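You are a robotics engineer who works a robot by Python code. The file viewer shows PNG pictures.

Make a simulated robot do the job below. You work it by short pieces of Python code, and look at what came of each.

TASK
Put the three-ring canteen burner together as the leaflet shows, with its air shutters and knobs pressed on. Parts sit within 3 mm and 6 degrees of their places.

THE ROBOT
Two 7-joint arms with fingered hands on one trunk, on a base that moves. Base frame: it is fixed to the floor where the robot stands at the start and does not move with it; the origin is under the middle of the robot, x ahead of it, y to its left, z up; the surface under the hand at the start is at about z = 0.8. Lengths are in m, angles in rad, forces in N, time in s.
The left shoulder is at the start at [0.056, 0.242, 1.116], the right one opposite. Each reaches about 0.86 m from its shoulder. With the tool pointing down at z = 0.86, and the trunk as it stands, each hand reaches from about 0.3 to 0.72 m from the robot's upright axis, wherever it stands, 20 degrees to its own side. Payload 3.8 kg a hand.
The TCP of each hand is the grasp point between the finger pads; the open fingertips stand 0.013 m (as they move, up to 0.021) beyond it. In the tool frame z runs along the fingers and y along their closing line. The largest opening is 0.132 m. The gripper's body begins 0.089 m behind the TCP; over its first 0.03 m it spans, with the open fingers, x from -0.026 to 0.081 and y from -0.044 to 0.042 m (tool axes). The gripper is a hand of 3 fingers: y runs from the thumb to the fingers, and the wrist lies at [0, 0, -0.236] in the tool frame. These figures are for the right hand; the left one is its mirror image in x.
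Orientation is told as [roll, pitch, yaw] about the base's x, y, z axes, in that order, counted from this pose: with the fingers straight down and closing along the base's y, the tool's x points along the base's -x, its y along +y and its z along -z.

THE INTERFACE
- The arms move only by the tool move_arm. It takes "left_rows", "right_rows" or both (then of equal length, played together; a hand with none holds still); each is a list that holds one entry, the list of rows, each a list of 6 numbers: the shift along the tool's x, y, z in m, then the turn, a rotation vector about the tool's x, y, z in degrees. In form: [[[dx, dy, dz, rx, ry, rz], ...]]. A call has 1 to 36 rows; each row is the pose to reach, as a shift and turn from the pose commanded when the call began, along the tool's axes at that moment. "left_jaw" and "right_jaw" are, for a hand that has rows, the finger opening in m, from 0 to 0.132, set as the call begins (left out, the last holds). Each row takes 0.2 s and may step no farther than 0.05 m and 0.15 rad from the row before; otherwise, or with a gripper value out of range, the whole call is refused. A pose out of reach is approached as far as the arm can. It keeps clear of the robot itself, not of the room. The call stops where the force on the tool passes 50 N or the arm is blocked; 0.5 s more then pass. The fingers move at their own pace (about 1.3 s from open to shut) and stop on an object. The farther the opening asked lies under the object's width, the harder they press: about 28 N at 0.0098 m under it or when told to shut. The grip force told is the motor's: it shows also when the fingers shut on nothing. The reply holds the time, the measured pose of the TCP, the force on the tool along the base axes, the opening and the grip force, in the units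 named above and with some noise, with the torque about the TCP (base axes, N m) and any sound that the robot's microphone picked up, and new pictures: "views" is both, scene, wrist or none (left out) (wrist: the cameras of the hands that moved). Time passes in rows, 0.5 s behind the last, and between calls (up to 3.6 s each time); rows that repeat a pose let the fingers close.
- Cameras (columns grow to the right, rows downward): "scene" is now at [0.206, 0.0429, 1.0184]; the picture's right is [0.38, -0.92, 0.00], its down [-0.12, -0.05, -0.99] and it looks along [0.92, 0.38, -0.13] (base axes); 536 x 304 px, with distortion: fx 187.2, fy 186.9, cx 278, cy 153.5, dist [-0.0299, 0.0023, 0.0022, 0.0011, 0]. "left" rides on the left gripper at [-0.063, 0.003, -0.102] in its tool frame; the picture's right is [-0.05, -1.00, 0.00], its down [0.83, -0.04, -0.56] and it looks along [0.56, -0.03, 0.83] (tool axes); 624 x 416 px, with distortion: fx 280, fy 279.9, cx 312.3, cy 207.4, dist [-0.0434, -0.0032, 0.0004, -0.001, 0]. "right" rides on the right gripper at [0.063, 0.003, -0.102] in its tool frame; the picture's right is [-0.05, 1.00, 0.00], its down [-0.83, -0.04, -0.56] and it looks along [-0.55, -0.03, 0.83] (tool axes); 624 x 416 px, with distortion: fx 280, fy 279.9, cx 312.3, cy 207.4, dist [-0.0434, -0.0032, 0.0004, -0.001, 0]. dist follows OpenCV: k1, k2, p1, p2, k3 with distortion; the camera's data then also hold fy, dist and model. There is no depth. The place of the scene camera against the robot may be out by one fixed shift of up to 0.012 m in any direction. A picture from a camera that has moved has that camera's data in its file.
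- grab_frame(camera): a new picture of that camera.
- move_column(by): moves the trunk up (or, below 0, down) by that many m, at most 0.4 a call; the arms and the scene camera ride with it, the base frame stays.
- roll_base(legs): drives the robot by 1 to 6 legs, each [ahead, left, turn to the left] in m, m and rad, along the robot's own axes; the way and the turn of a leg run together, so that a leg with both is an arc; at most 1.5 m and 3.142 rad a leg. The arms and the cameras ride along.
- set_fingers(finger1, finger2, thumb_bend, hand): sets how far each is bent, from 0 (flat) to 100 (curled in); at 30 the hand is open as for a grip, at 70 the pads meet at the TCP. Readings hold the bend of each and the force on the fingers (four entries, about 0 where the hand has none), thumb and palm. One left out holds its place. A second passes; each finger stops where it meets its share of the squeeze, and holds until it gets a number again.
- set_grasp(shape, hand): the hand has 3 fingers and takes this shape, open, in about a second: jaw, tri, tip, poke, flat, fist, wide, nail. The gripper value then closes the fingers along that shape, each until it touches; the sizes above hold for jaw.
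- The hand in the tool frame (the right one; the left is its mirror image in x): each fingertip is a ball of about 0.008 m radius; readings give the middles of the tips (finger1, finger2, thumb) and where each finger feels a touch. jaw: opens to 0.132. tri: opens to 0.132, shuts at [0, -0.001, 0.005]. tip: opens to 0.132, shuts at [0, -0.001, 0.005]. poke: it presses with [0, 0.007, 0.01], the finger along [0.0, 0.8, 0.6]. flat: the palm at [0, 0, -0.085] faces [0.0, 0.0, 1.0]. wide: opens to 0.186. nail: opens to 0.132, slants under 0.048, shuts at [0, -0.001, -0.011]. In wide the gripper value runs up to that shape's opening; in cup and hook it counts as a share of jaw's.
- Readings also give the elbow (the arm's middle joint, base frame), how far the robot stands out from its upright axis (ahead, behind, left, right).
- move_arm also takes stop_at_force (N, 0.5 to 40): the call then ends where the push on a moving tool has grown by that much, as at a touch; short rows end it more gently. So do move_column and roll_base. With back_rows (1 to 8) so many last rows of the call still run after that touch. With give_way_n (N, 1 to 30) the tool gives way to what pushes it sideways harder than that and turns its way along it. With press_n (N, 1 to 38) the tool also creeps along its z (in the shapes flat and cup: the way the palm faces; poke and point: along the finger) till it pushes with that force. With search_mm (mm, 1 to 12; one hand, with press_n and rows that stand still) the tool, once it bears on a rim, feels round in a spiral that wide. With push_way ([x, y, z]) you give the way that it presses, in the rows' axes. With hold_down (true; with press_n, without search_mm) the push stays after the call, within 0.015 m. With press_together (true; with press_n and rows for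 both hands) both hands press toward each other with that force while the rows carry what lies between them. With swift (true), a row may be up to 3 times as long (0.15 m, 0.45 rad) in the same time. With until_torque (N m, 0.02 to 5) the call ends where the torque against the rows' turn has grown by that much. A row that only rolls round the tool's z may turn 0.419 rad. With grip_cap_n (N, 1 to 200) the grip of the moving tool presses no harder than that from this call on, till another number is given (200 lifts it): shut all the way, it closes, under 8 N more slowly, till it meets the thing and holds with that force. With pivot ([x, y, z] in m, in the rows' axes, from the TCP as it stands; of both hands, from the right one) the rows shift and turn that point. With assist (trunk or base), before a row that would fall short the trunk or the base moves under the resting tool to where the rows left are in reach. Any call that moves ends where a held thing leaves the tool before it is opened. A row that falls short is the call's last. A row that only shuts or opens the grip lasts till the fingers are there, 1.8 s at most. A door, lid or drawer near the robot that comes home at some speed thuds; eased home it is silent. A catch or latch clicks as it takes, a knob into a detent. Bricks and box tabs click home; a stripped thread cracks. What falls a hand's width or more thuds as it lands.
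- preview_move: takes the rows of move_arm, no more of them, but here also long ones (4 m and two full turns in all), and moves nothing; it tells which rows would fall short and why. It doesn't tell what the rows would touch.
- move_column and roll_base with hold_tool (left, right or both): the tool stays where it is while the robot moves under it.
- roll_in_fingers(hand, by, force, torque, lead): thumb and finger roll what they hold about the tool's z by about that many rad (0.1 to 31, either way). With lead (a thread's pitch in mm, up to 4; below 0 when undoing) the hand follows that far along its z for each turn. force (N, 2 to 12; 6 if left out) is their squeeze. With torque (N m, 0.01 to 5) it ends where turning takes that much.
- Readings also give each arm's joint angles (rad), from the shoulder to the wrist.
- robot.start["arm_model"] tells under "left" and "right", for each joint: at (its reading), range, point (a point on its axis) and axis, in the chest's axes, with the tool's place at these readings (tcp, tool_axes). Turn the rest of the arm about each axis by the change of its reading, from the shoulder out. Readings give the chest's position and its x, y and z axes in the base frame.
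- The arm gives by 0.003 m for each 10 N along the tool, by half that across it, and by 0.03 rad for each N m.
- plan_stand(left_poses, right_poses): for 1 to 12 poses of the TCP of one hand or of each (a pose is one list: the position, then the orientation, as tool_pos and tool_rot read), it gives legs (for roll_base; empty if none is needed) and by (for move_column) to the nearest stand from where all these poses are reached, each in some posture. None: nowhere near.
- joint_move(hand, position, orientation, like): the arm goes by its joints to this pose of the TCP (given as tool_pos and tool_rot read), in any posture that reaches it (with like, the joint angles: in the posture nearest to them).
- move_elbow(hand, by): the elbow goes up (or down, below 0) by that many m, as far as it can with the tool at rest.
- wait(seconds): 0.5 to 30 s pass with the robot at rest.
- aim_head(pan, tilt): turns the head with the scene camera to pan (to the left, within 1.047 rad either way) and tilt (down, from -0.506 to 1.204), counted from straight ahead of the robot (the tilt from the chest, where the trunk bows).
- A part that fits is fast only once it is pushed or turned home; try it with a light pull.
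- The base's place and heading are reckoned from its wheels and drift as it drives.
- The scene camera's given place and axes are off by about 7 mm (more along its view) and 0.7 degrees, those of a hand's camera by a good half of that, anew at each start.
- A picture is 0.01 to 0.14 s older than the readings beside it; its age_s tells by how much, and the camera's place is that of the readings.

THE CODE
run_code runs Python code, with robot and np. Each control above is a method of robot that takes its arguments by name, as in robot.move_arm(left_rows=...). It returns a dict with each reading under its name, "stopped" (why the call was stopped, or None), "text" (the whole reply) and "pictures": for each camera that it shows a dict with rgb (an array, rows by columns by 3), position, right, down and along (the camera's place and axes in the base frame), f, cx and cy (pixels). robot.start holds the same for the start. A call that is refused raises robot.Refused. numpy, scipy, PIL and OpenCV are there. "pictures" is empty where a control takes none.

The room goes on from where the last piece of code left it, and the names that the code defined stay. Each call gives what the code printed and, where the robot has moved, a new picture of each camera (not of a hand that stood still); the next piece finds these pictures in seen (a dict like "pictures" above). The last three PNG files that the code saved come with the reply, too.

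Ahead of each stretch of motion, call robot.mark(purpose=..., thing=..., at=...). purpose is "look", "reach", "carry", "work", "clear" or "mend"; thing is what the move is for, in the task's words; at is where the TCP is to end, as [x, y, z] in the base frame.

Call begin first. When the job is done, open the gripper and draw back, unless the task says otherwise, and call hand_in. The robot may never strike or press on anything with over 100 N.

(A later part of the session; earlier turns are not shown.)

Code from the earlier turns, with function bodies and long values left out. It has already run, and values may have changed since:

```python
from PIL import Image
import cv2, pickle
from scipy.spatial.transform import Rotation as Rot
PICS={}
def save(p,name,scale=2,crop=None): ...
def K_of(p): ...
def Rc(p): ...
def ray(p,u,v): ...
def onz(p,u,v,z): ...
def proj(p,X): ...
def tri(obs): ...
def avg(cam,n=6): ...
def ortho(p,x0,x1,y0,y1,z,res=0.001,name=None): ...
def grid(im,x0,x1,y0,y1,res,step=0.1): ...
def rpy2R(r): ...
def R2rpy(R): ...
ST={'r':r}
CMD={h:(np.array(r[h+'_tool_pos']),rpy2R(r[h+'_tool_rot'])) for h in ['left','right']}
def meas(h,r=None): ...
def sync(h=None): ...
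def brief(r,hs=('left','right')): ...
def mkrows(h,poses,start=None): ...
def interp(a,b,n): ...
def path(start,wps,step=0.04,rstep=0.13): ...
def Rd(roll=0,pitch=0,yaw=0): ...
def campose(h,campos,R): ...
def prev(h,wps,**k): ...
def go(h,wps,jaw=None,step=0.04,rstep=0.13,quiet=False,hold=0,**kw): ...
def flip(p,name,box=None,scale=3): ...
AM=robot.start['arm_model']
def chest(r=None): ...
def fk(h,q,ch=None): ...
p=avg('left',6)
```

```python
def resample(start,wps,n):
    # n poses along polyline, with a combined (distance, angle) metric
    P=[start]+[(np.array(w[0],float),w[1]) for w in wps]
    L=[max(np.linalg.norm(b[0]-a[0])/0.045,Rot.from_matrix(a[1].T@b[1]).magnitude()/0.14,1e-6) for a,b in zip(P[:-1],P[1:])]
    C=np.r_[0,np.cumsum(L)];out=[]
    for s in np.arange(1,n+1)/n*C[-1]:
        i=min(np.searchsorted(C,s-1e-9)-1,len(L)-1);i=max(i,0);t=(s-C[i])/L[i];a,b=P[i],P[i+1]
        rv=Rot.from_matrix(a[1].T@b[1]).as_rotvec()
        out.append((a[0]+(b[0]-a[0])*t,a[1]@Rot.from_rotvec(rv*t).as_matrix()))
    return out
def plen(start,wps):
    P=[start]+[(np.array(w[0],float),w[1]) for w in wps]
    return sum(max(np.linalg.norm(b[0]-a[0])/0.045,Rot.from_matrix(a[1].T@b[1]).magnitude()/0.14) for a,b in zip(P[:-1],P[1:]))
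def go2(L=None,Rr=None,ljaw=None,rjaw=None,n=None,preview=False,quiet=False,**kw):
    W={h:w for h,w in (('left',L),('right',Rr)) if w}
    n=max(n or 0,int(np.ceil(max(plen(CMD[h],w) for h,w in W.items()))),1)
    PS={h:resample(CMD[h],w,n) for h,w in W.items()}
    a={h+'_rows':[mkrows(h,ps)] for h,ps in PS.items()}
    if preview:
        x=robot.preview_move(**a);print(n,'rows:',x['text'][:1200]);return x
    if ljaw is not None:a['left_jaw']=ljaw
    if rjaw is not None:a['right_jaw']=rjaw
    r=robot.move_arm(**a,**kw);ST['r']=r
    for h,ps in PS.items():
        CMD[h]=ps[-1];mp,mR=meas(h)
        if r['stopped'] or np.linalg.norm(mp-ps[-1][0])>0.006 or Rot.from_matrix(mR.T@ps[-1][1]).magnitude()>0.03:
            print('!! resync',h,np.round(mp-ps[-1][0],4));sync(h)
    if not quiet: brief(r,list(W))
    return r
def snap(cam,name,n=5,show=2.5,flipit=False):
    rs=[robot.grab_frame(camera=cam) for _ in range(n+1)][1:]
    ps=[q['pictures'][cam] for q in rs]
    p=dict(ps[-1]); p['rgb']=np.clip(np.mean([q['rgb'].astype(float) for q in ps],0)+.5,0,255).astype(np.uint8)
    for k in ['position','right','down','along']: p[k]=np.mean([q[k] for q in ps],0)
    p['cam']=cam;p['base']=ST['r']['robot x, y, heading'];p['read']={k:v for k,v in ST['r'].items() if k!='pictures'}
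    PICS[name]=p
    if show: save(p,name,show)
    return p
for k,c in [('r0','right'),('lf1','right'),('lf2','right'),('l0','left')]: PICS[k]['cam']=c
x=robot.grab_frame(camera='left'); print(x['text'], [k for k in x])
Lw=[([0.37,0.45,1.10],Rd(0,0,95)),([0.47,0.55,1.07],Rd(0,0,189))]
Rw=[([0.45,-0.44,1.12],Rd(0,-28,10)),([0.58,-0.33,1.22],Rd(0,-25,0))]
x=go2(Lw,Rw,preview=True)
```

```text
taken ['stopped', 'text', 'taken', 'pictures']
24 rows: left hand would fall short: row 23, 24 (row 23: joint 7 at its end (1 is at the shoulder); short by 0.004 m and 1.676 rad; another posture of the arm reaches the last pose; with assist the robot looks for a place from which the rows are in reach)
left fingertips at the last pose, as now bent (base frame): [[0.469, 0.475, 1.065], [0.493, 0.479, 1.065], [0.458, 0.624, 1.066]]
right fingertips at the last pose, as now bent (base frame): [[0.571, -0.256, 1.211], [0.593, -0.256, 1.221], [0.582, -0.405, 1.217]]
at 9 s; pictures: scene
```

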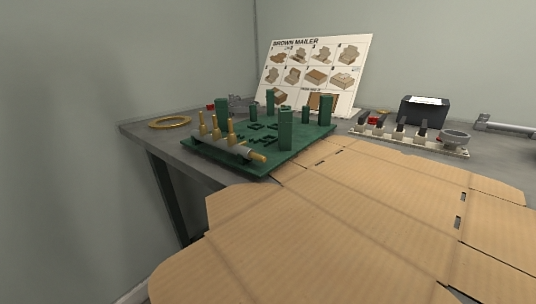

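```python
def mkrows(h,poses,start=None):
    p0,Rr=start or CMD[h];out=[];last=np.zeros(3)
    for p,R in poses:
        v=Rot.from_matrix(Rr.T@R).as_rotvec();n=np.linalg.norm(v)
        if n>1e-6:
            v2=v*(1-2*np.pi/n)
            if np.linalg.norm(v2-last)<np.linalg.norm(v-last): v=v2
        last=v;out.append(list(map(float,np.r_[Rr.T@(p-p0),np.degrees(v)])))
    return out
x=go2(Lw,Rw,preview=True)
```

```text
24 rows: every row is in reach
left fingertips at the last pose, as now bent (base frame): [[0.469, 0.475, 1.065], [0.493, 0.479, 1.065], [0.458, 0.624, 1.066]]
right fingertips at the last pose, as now bent (base frame): [[0.571, -0.256, 1.211], [0.593, -0.256, 1.221], [0.582, -0.405, 1.217]]
at 9 s; pictures: scene
```

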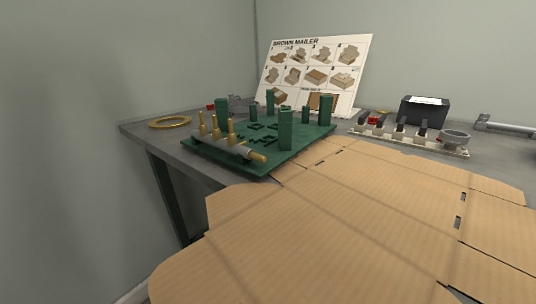

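```python
robot.mark(purpose="look",thing="burner base and parts",at=[0.42,0.57,1.06])
r=go2([([0.42,0.57,1.06],Rd(0,0,95))],[([0.45,-0.44,1.12],Rd(0,-28,10)),([0.56,-0.40,1.22],Rd(0,-22,5))])
snap('left','l1');snap('right','r1')
robot.mark(purpose="look",thing="burner base and parts",at=[0.50,0.62,1.06])
r=go2([([0.50,0.62,1.06],Rd(0,0,195))],[([0.60,-0.08,1.13],Rd(0,-15,0))])
snap('left','l2');snap('right','r2',show=0)
```

```text
t 12.2 stopped: None | base [-0.0003, 0.002, -0.002] chest [0.0266, 0.0005, 1.1236]
left pos [0.4187, 0.5713, 1.0576] rot [-0.2 -0.3 94.9] F [-0.6, -0.3, -0.4] M [0.02, -0.03, -0.02] w 0.132 g 0.0 q [-0.141, 2.019, 0.569, 1.3, -1.185, 1.693, 0.037] elb [0.1255, 0.5303, 1.2478]
right pos [0.5611, -0.4002, 1.2211] rot [ -0.1 -22.2   5.2] F [-0.2, -0.1, -0.1] M [0.03, 0.0, -0.01] w 0.1317 g 0.0 q [2.035, 1.424, -0.867, 1.286, 1.574, -1.901, -1.29] elb [0.2551, -0.4762, 1.2472]
  >> left joints allow a turn about the tool's z of: [2.967, -2.967]
  >> right joints allow a turn about the tool's z of: [4.189, -1.571]
t 16.0 stopped: None | base [-0.0003, 0.002, -0.002] chest [0.0268, 0.0007, 1.1234]
left pos [0.4978, 0.619, 1.0579] rot [ 1.00e-01  2.00e-01 -1.65e+02] F [-0.6, 0.2, 0.2] M [0.0, -0.02, 0.0] w 0.132 g 0.1 q [-0.977, 2.559, 0.592, 0.204, -0.541, 1.745, 1.206] elb [0.2726, 0.4391, 1.2186]
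right pos [0.5981, -0.0804, 1.1306] rot [  0.2 -15.1  -0.2] F [0.8, 0.4, 0.3] M [0.0, 0.04, -0.03] w 0.1317 g 0.0 q [2.173, 0.784, -1.138, 1.248, 1.578, -1.778, -0.614] elb [0.3642, -0.2995, 1.2512]
  >> left joints allow a turn about the tool's z of: [0.0, 0.0]
  >> right joints allow a turn about the tool's z of: [3.665, -2.269]
at 16 s; pictures: scene, right, left, l1.png, r1.png, l2.png
```

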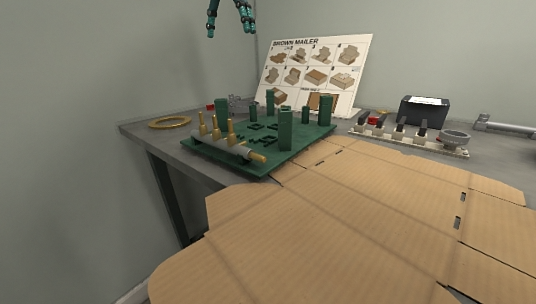

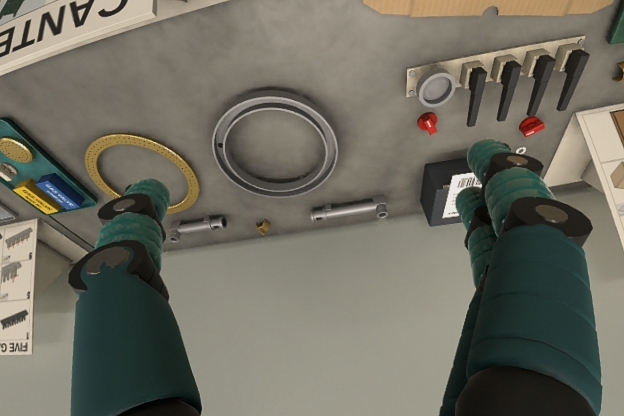

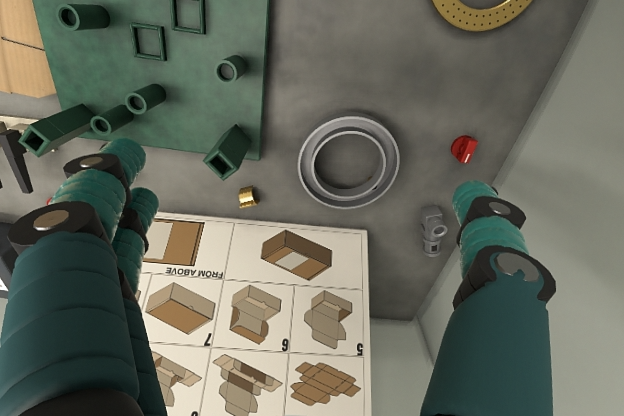

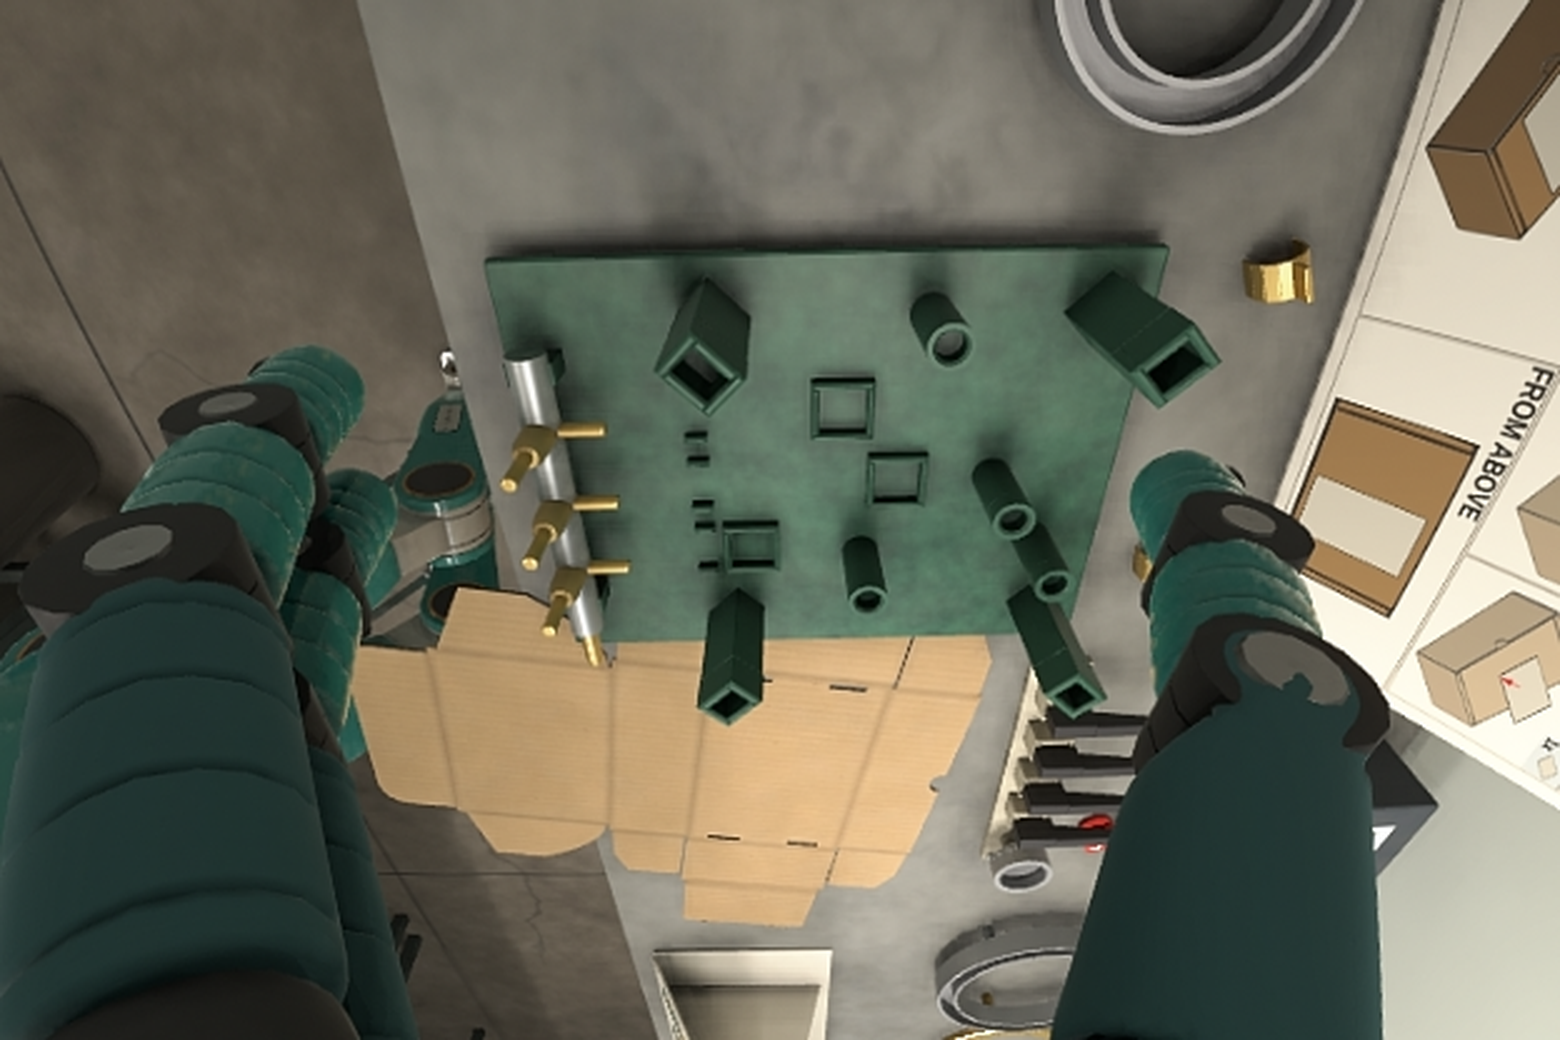

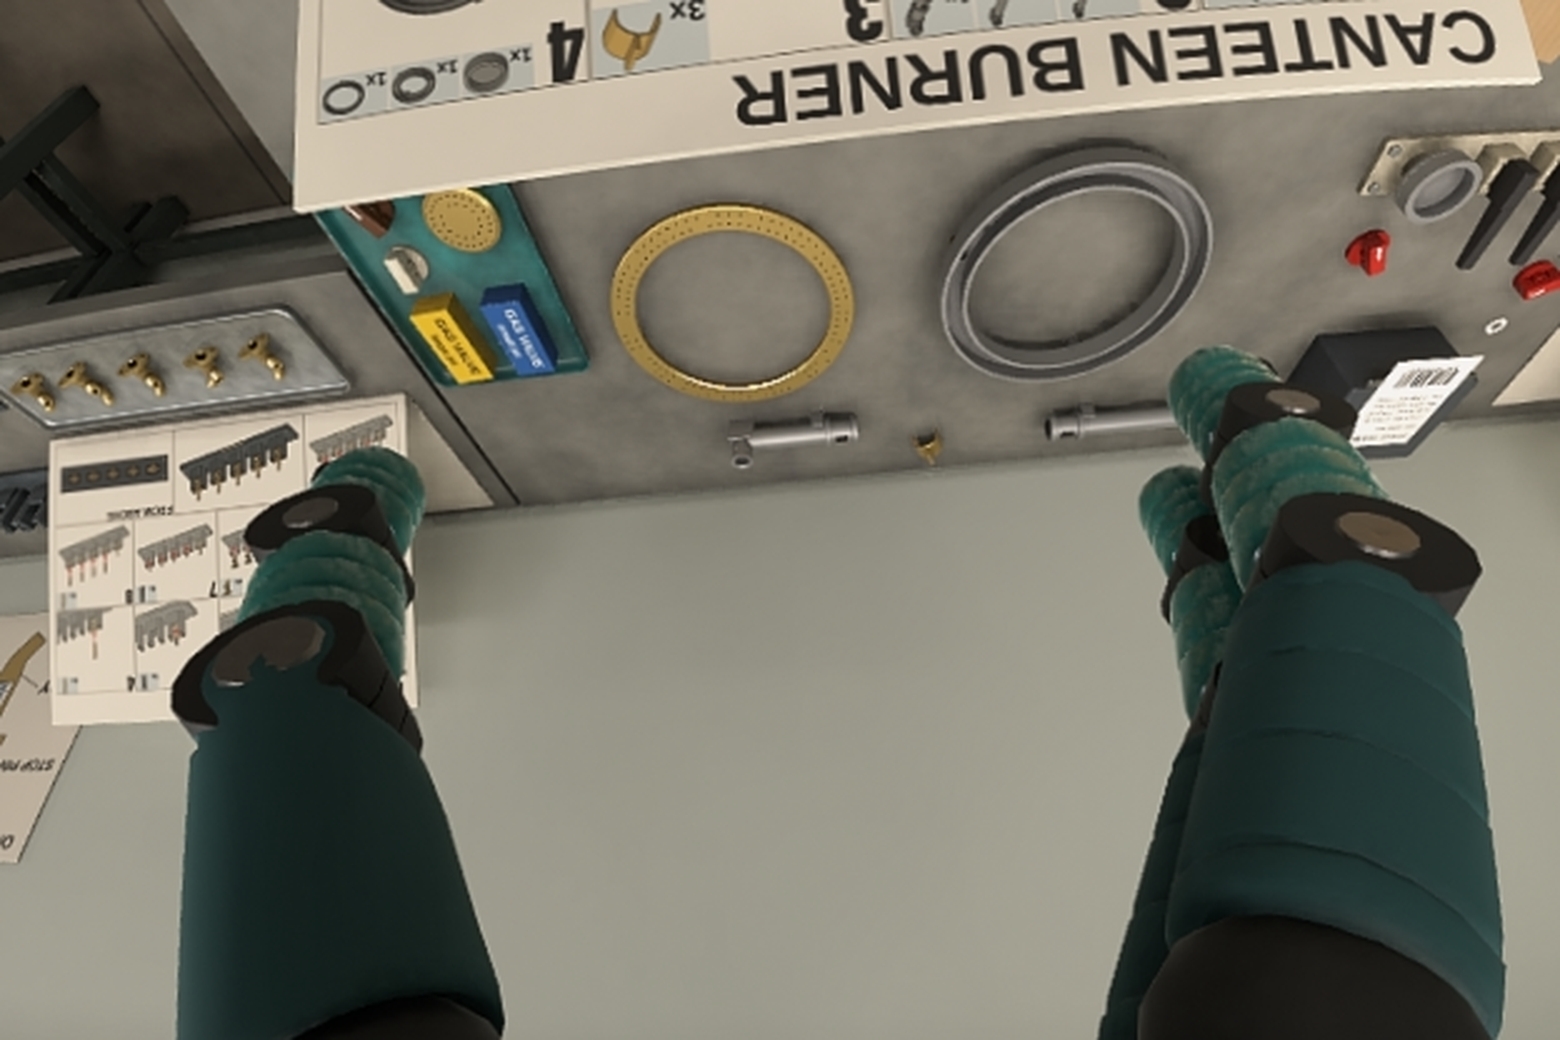

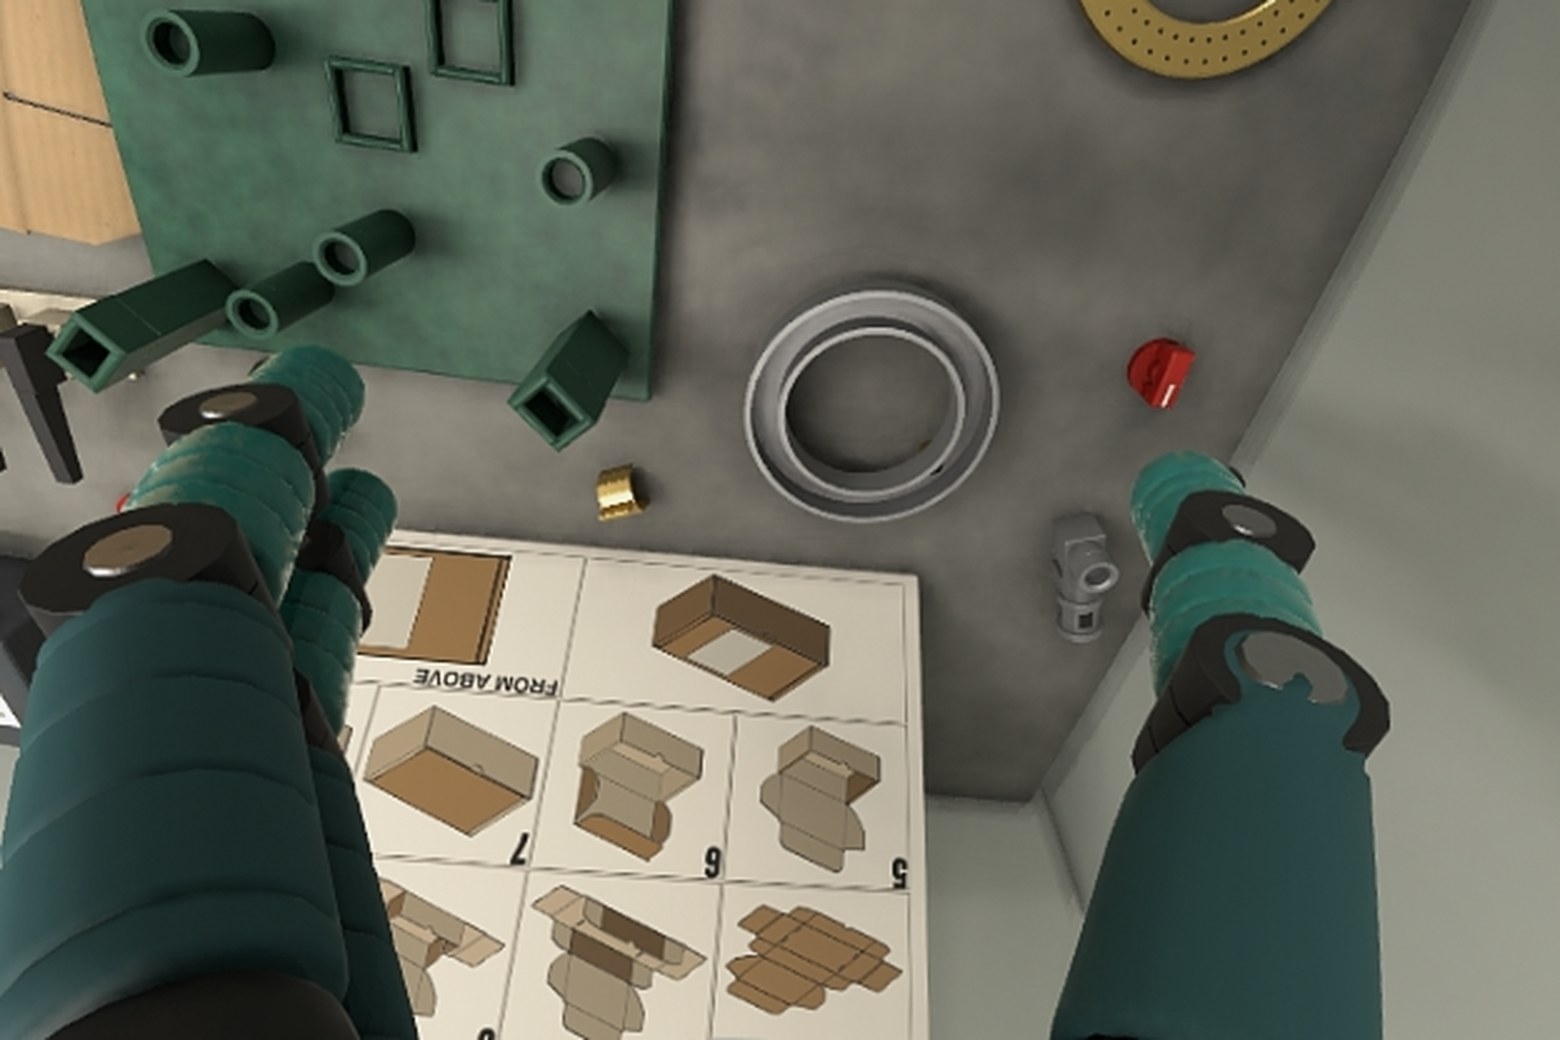

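```python
from PIL import ImageDraw
def crop(name,box,scale=8,out=None,gamma=1.0,lines=None,pts=None,tick=10):
    p=PICS[name] if isinstance(name,str) else name
    x0,y0,x1,y1=[int(b) for b in box]
    a=p['rgb'].astype(np.float32)/255
    if gamma!=1: a=a**gamma
    W,H=int((x1-x0)*scale),int((y1-y0)*scale)
    # output pixel (i) <-> source coordinate x0+i/scale (pixel-centre convention)
    M=np.array([[1/scale,0,x0],[0,1/scale,y0]])
    im=cv2.warpAffine(a,M,(W,H),flags=cv2.INTER_CUBIC|cv2.WARP_INVERSE_MAP)
    im=np.ascontiguousarray(np.clip(im*255,0,255).astype(np.uint8))
    if tick:
        for x in range(-(-x0//tick)*tick,x1,tick):
            c=int((x-x0)*scale);cv2.line(im,(c,0),(c,8),(0,255,255),1);cv2.putText(im,str(x),(c-12,20),0,0.4,(255,255,0),1)
        for y in range(-(-y0//tick)*tick,y1,tick):
            c=int((y-y0)*scale);cv2.line(im,(0,c),(8,c),(0,255,255),1);cv2.putText(im,str(y),(10,c+4),0,0.4,(255,255,0),1)
    for L in (lines or []):
        col=(255,0,255)
        if isinstance(L,tuple): L,col=L
        uv=(proj(p,L)-[x0,y0])*scale
        if np.abs(uv).max()<1e5: cv2.polylines(im,[np.round(uv*16).astype(np.int32)],False,col,1,cv2.LINE_AA,4)
    for q in (pts or []):
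        uv=(proj(p,q)[0] if len(q)==3 else np.array(q));uv=(uv-[x0,y0])*scale
        cv2.drawMarker(im,tuple(np.round(uv).astype(int).tolist()),(255,0,0),cv2.MARKER_CROSS,9,1)
    if out: Image.fromarray(im).save(out+'.png')
    return im
crop('l1',(185,90,345,300),7,'c1',gamma=0.6)
crop('l1',(330,90,500,300),7,'c2',gamma=0.6)
crop('l2',(10,0,275,190),6,'c3',gamma=0.6)
```

```text
at 16 s; pictures: c1.png, c2.png, c3.png
```

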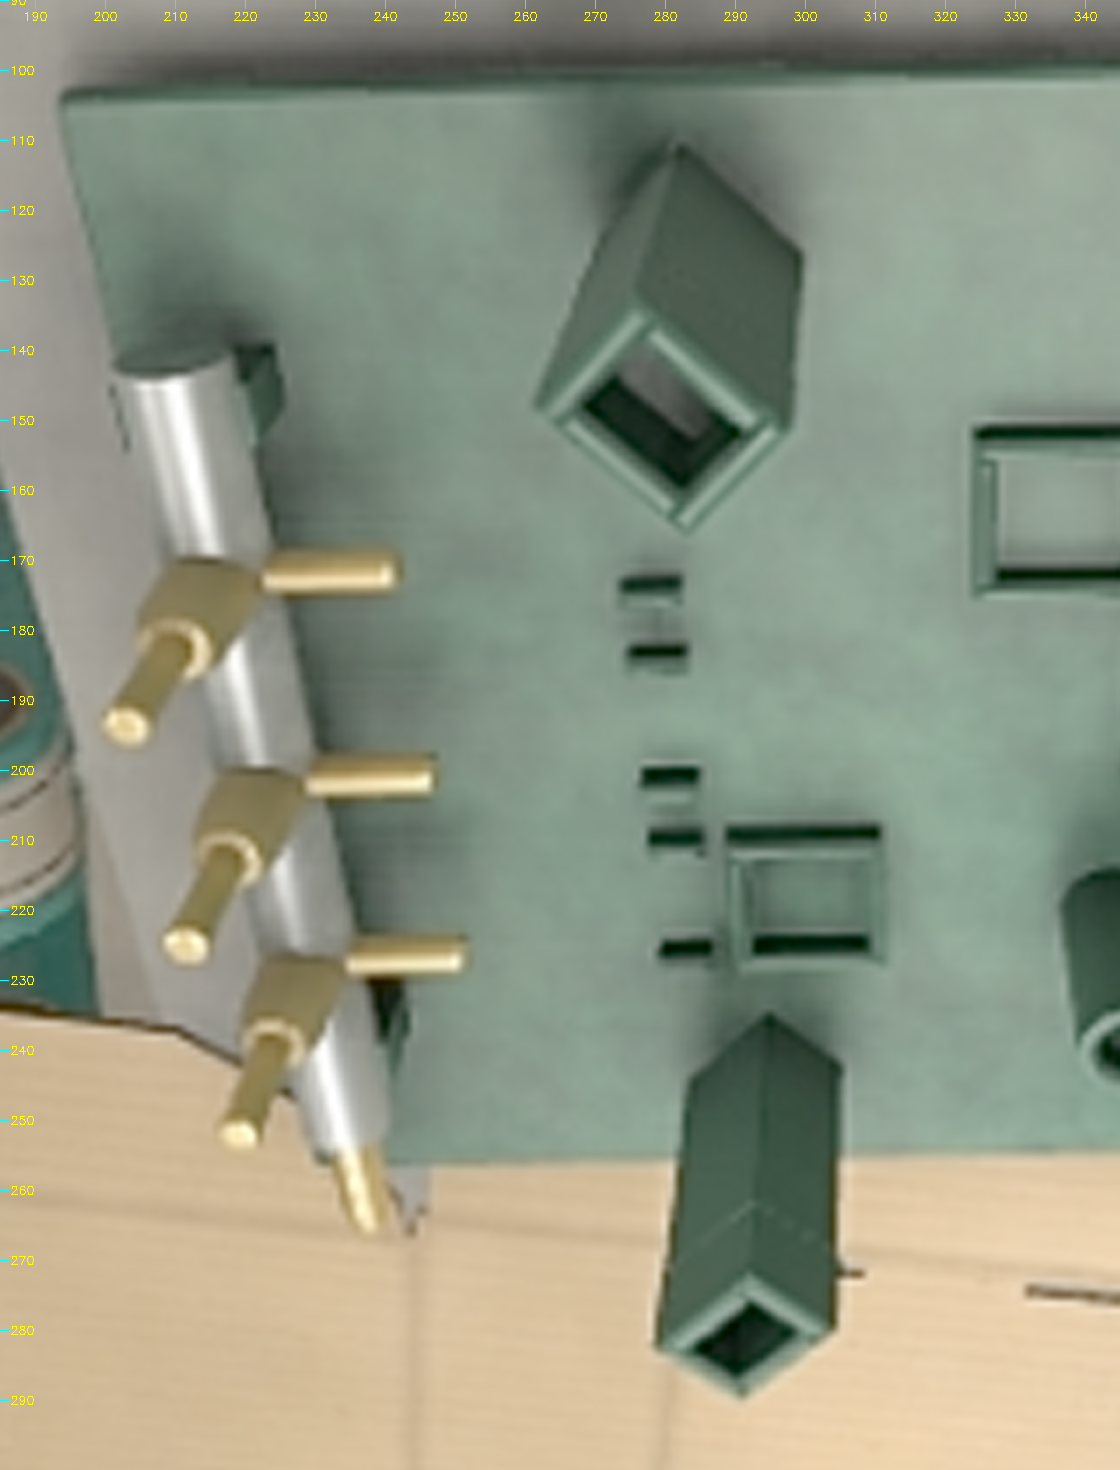

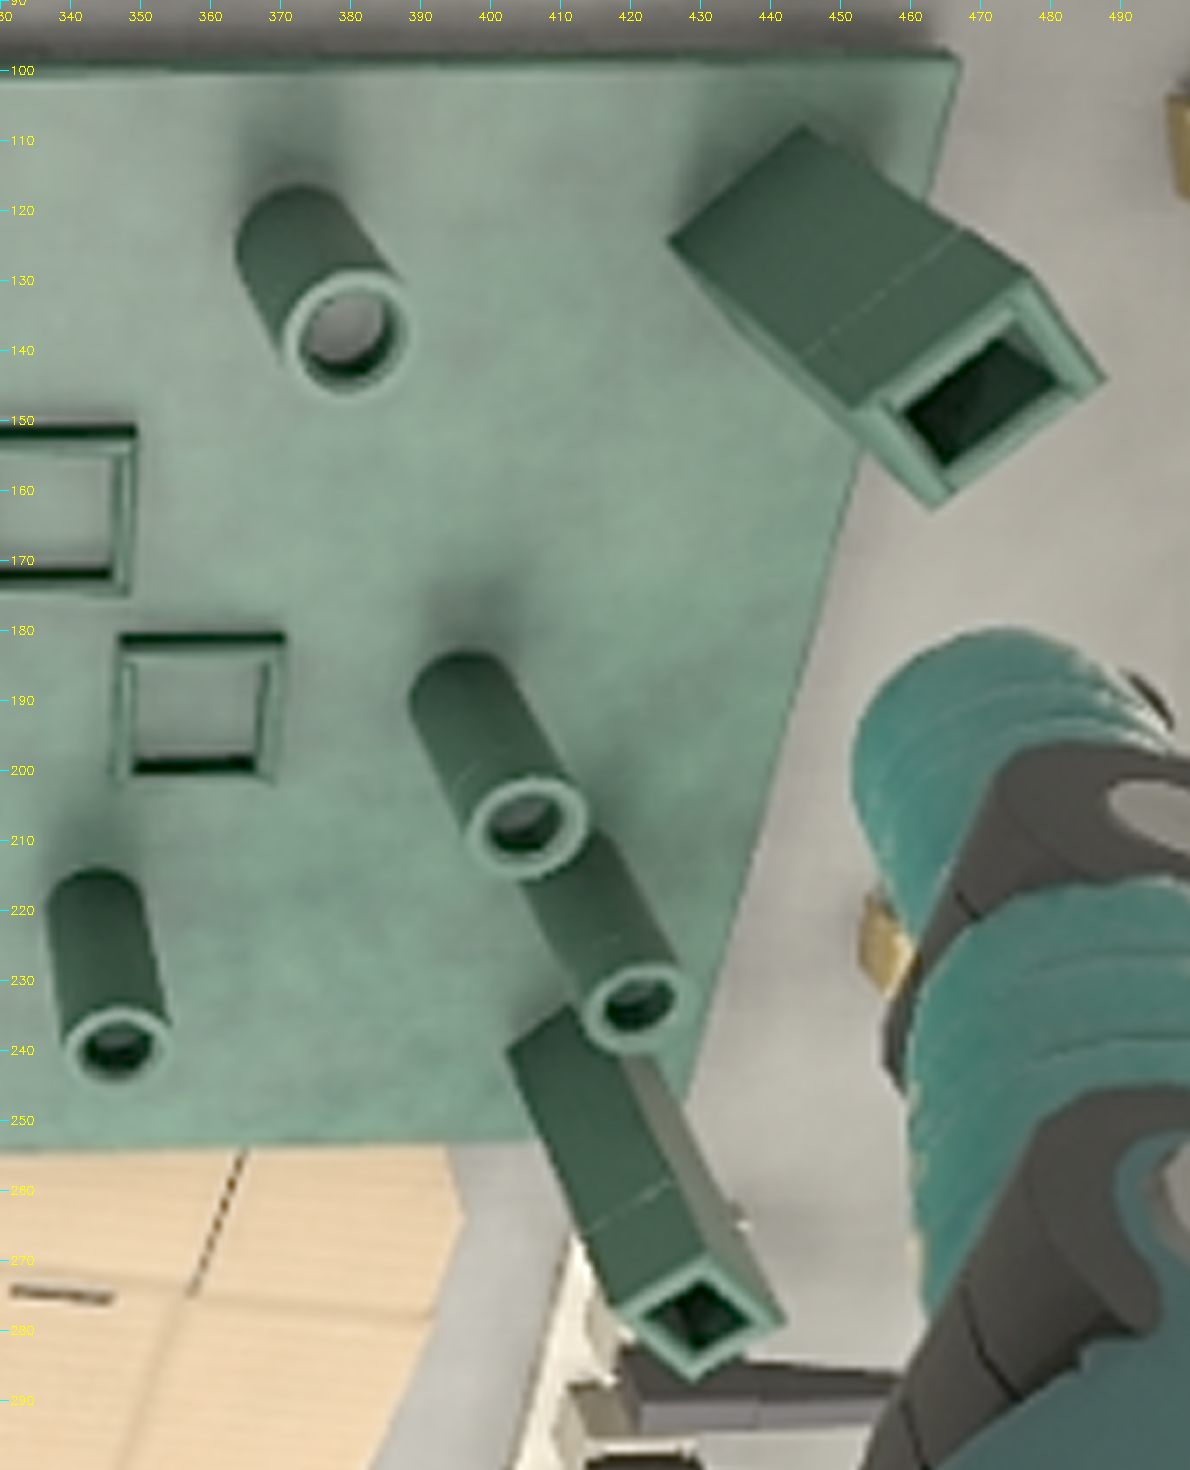

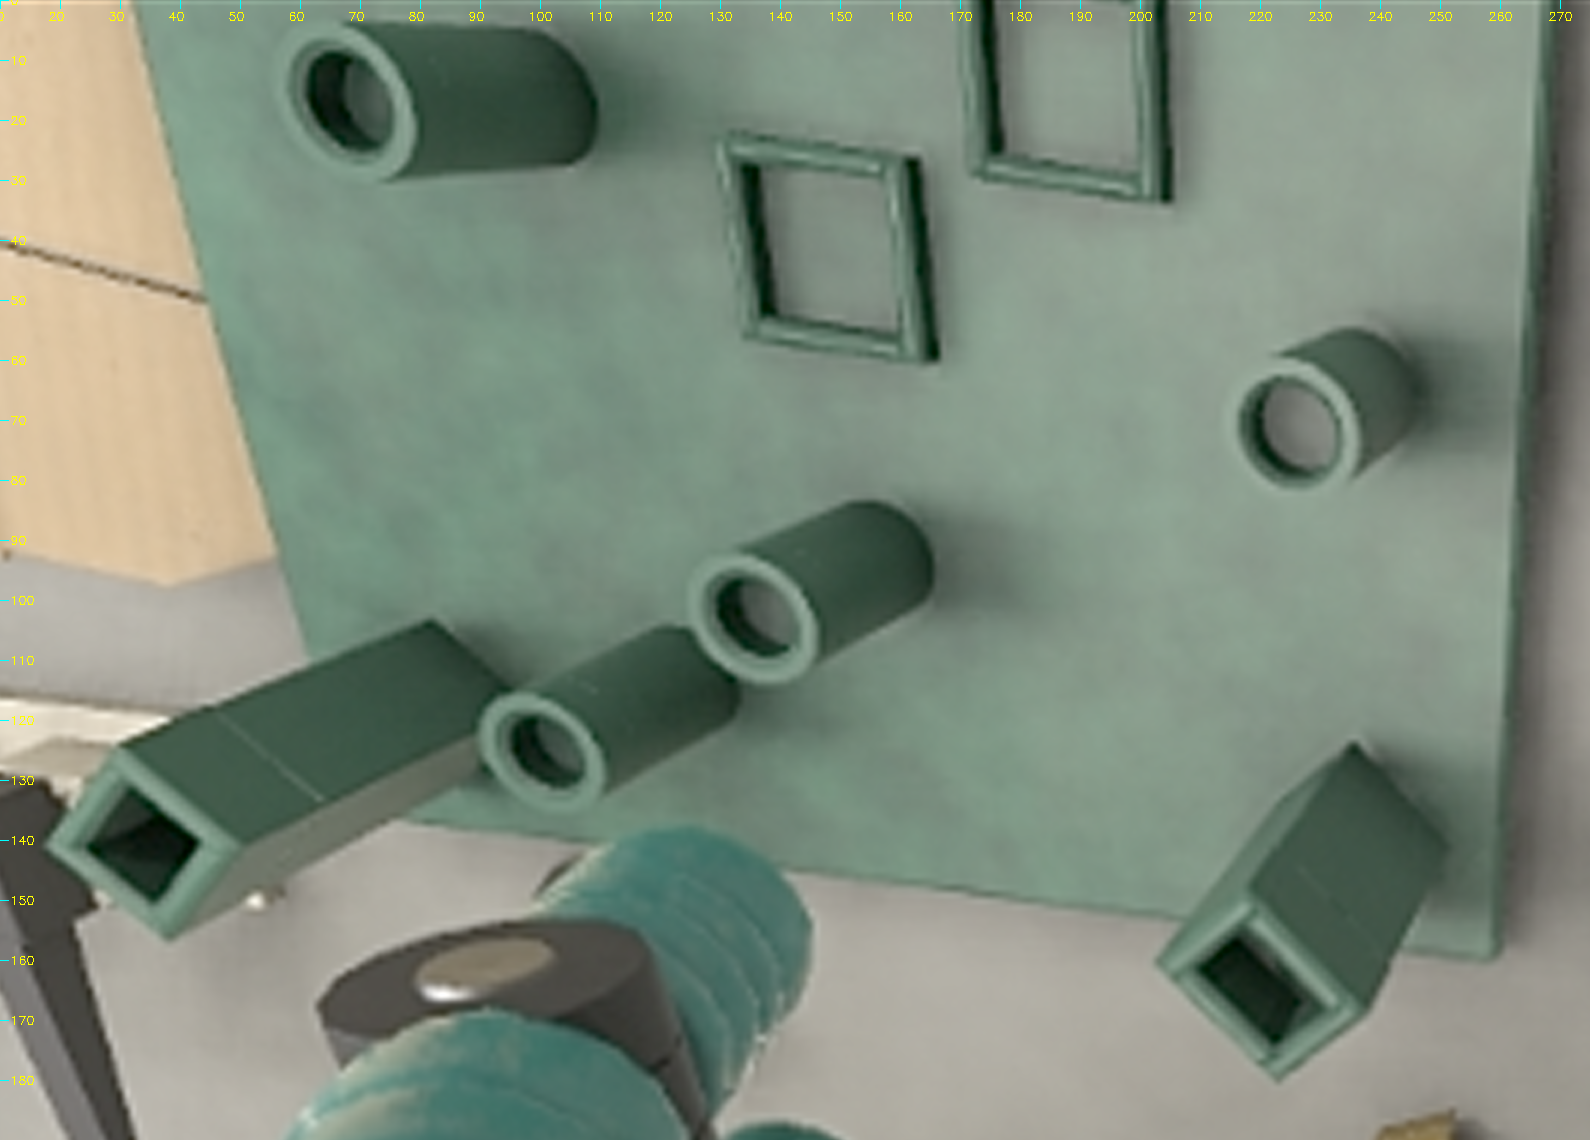

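```python
crop('l0',(140,0,400,80),6,'c1',gamma=0.7)
crop('r0',(490,0,624,250),6,'c2',gamma=0.6)
crop('r2',(390,0,624,180),6,'c3',gamma=0.7)
```

```text
at 16 s; pictures: c1.png, c2.png, c3.png
```

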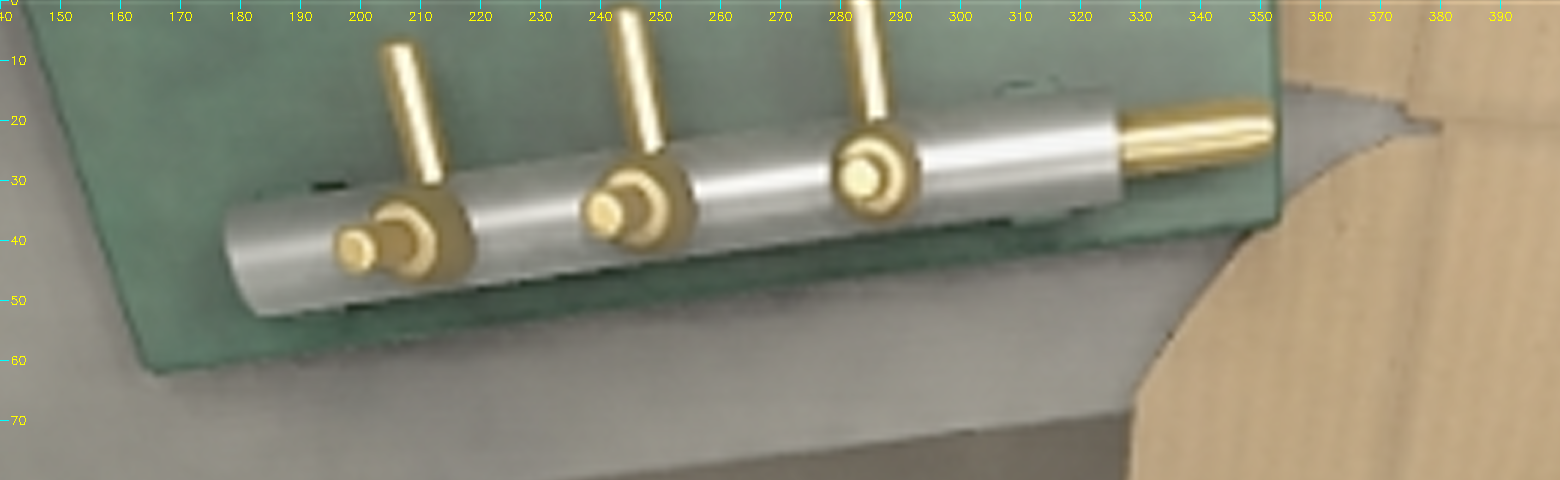

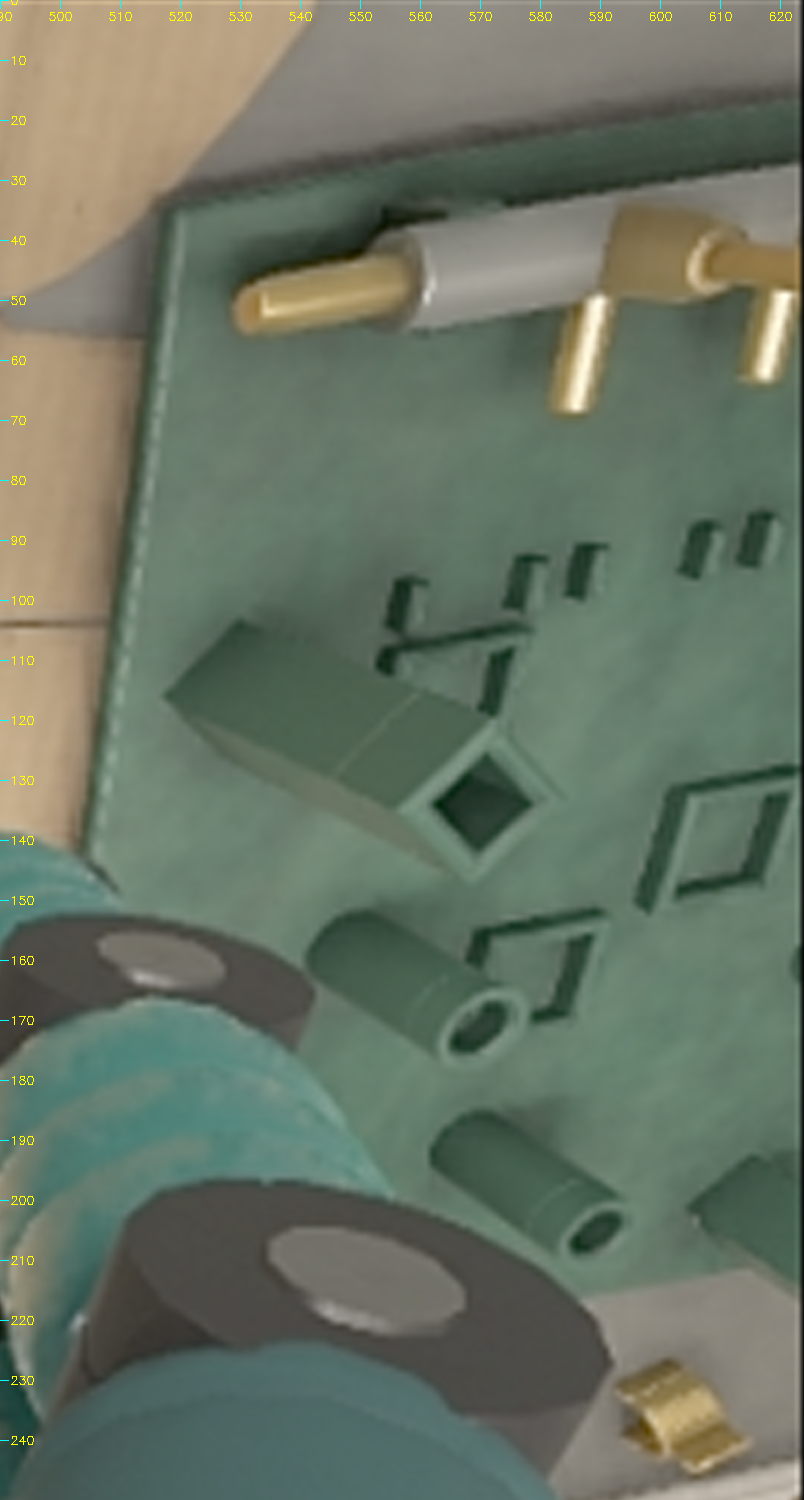

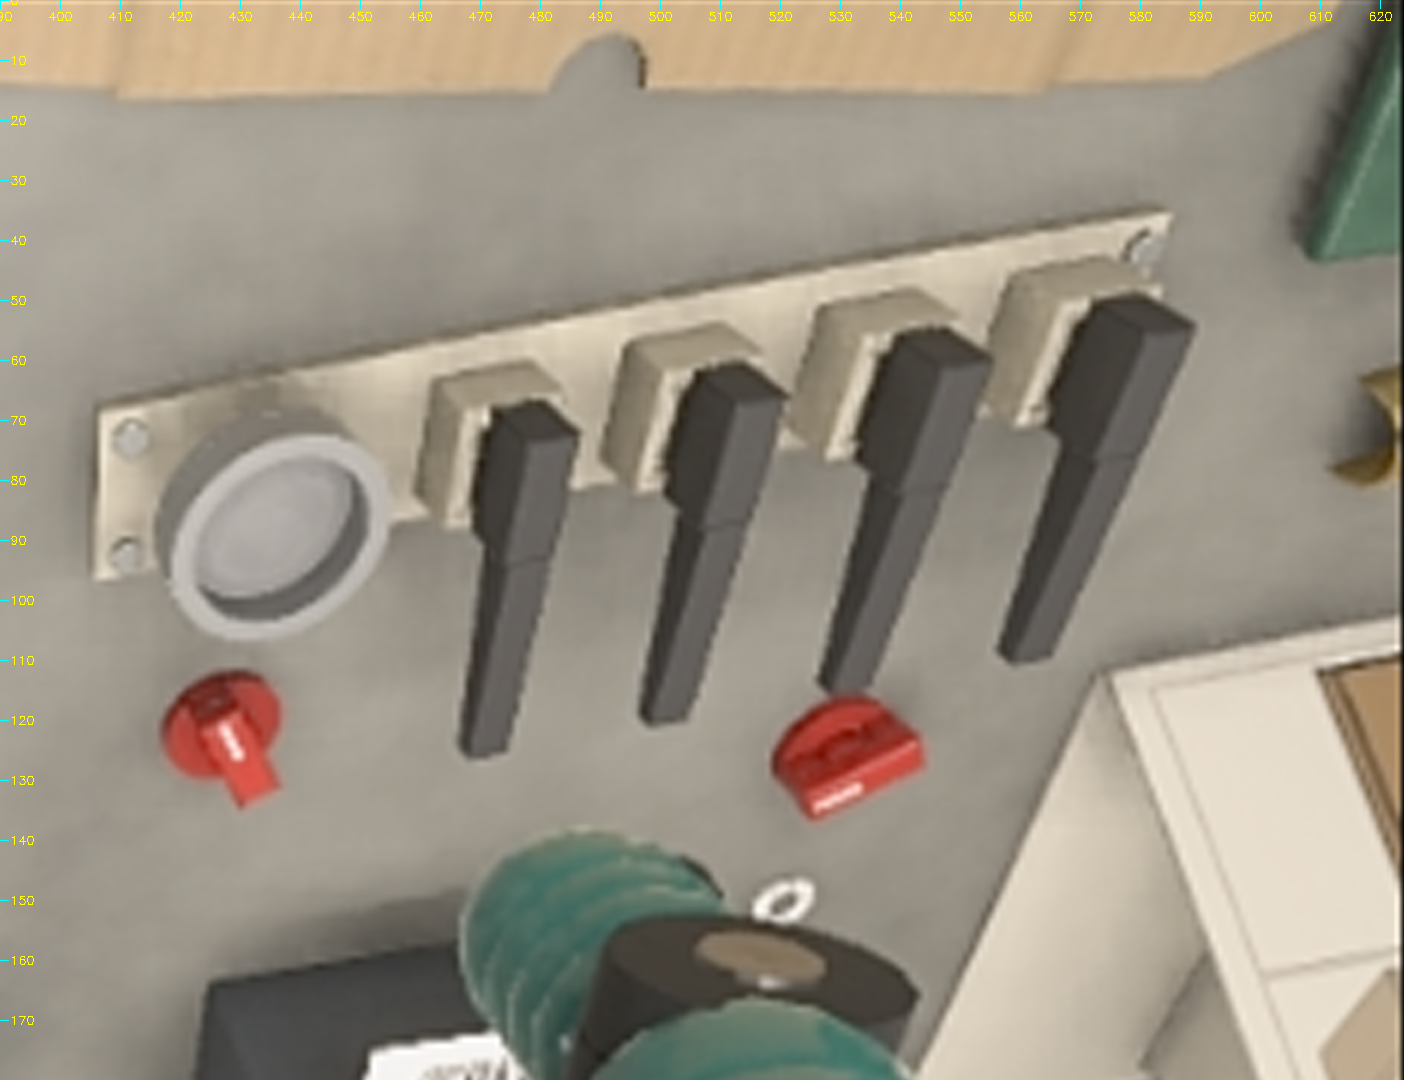

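```python
crop('r0',(170,220,480,375),5,'c1',gamma=0.8)
crop('r1',(360,40,624,200),6,'c2',gamma=0.8)
crop('r2',(75,80,400,250),5,'c3',gamma=0.8)
```

```text
at 16 s; pictures: c1.png, c2.png, c3.png
```

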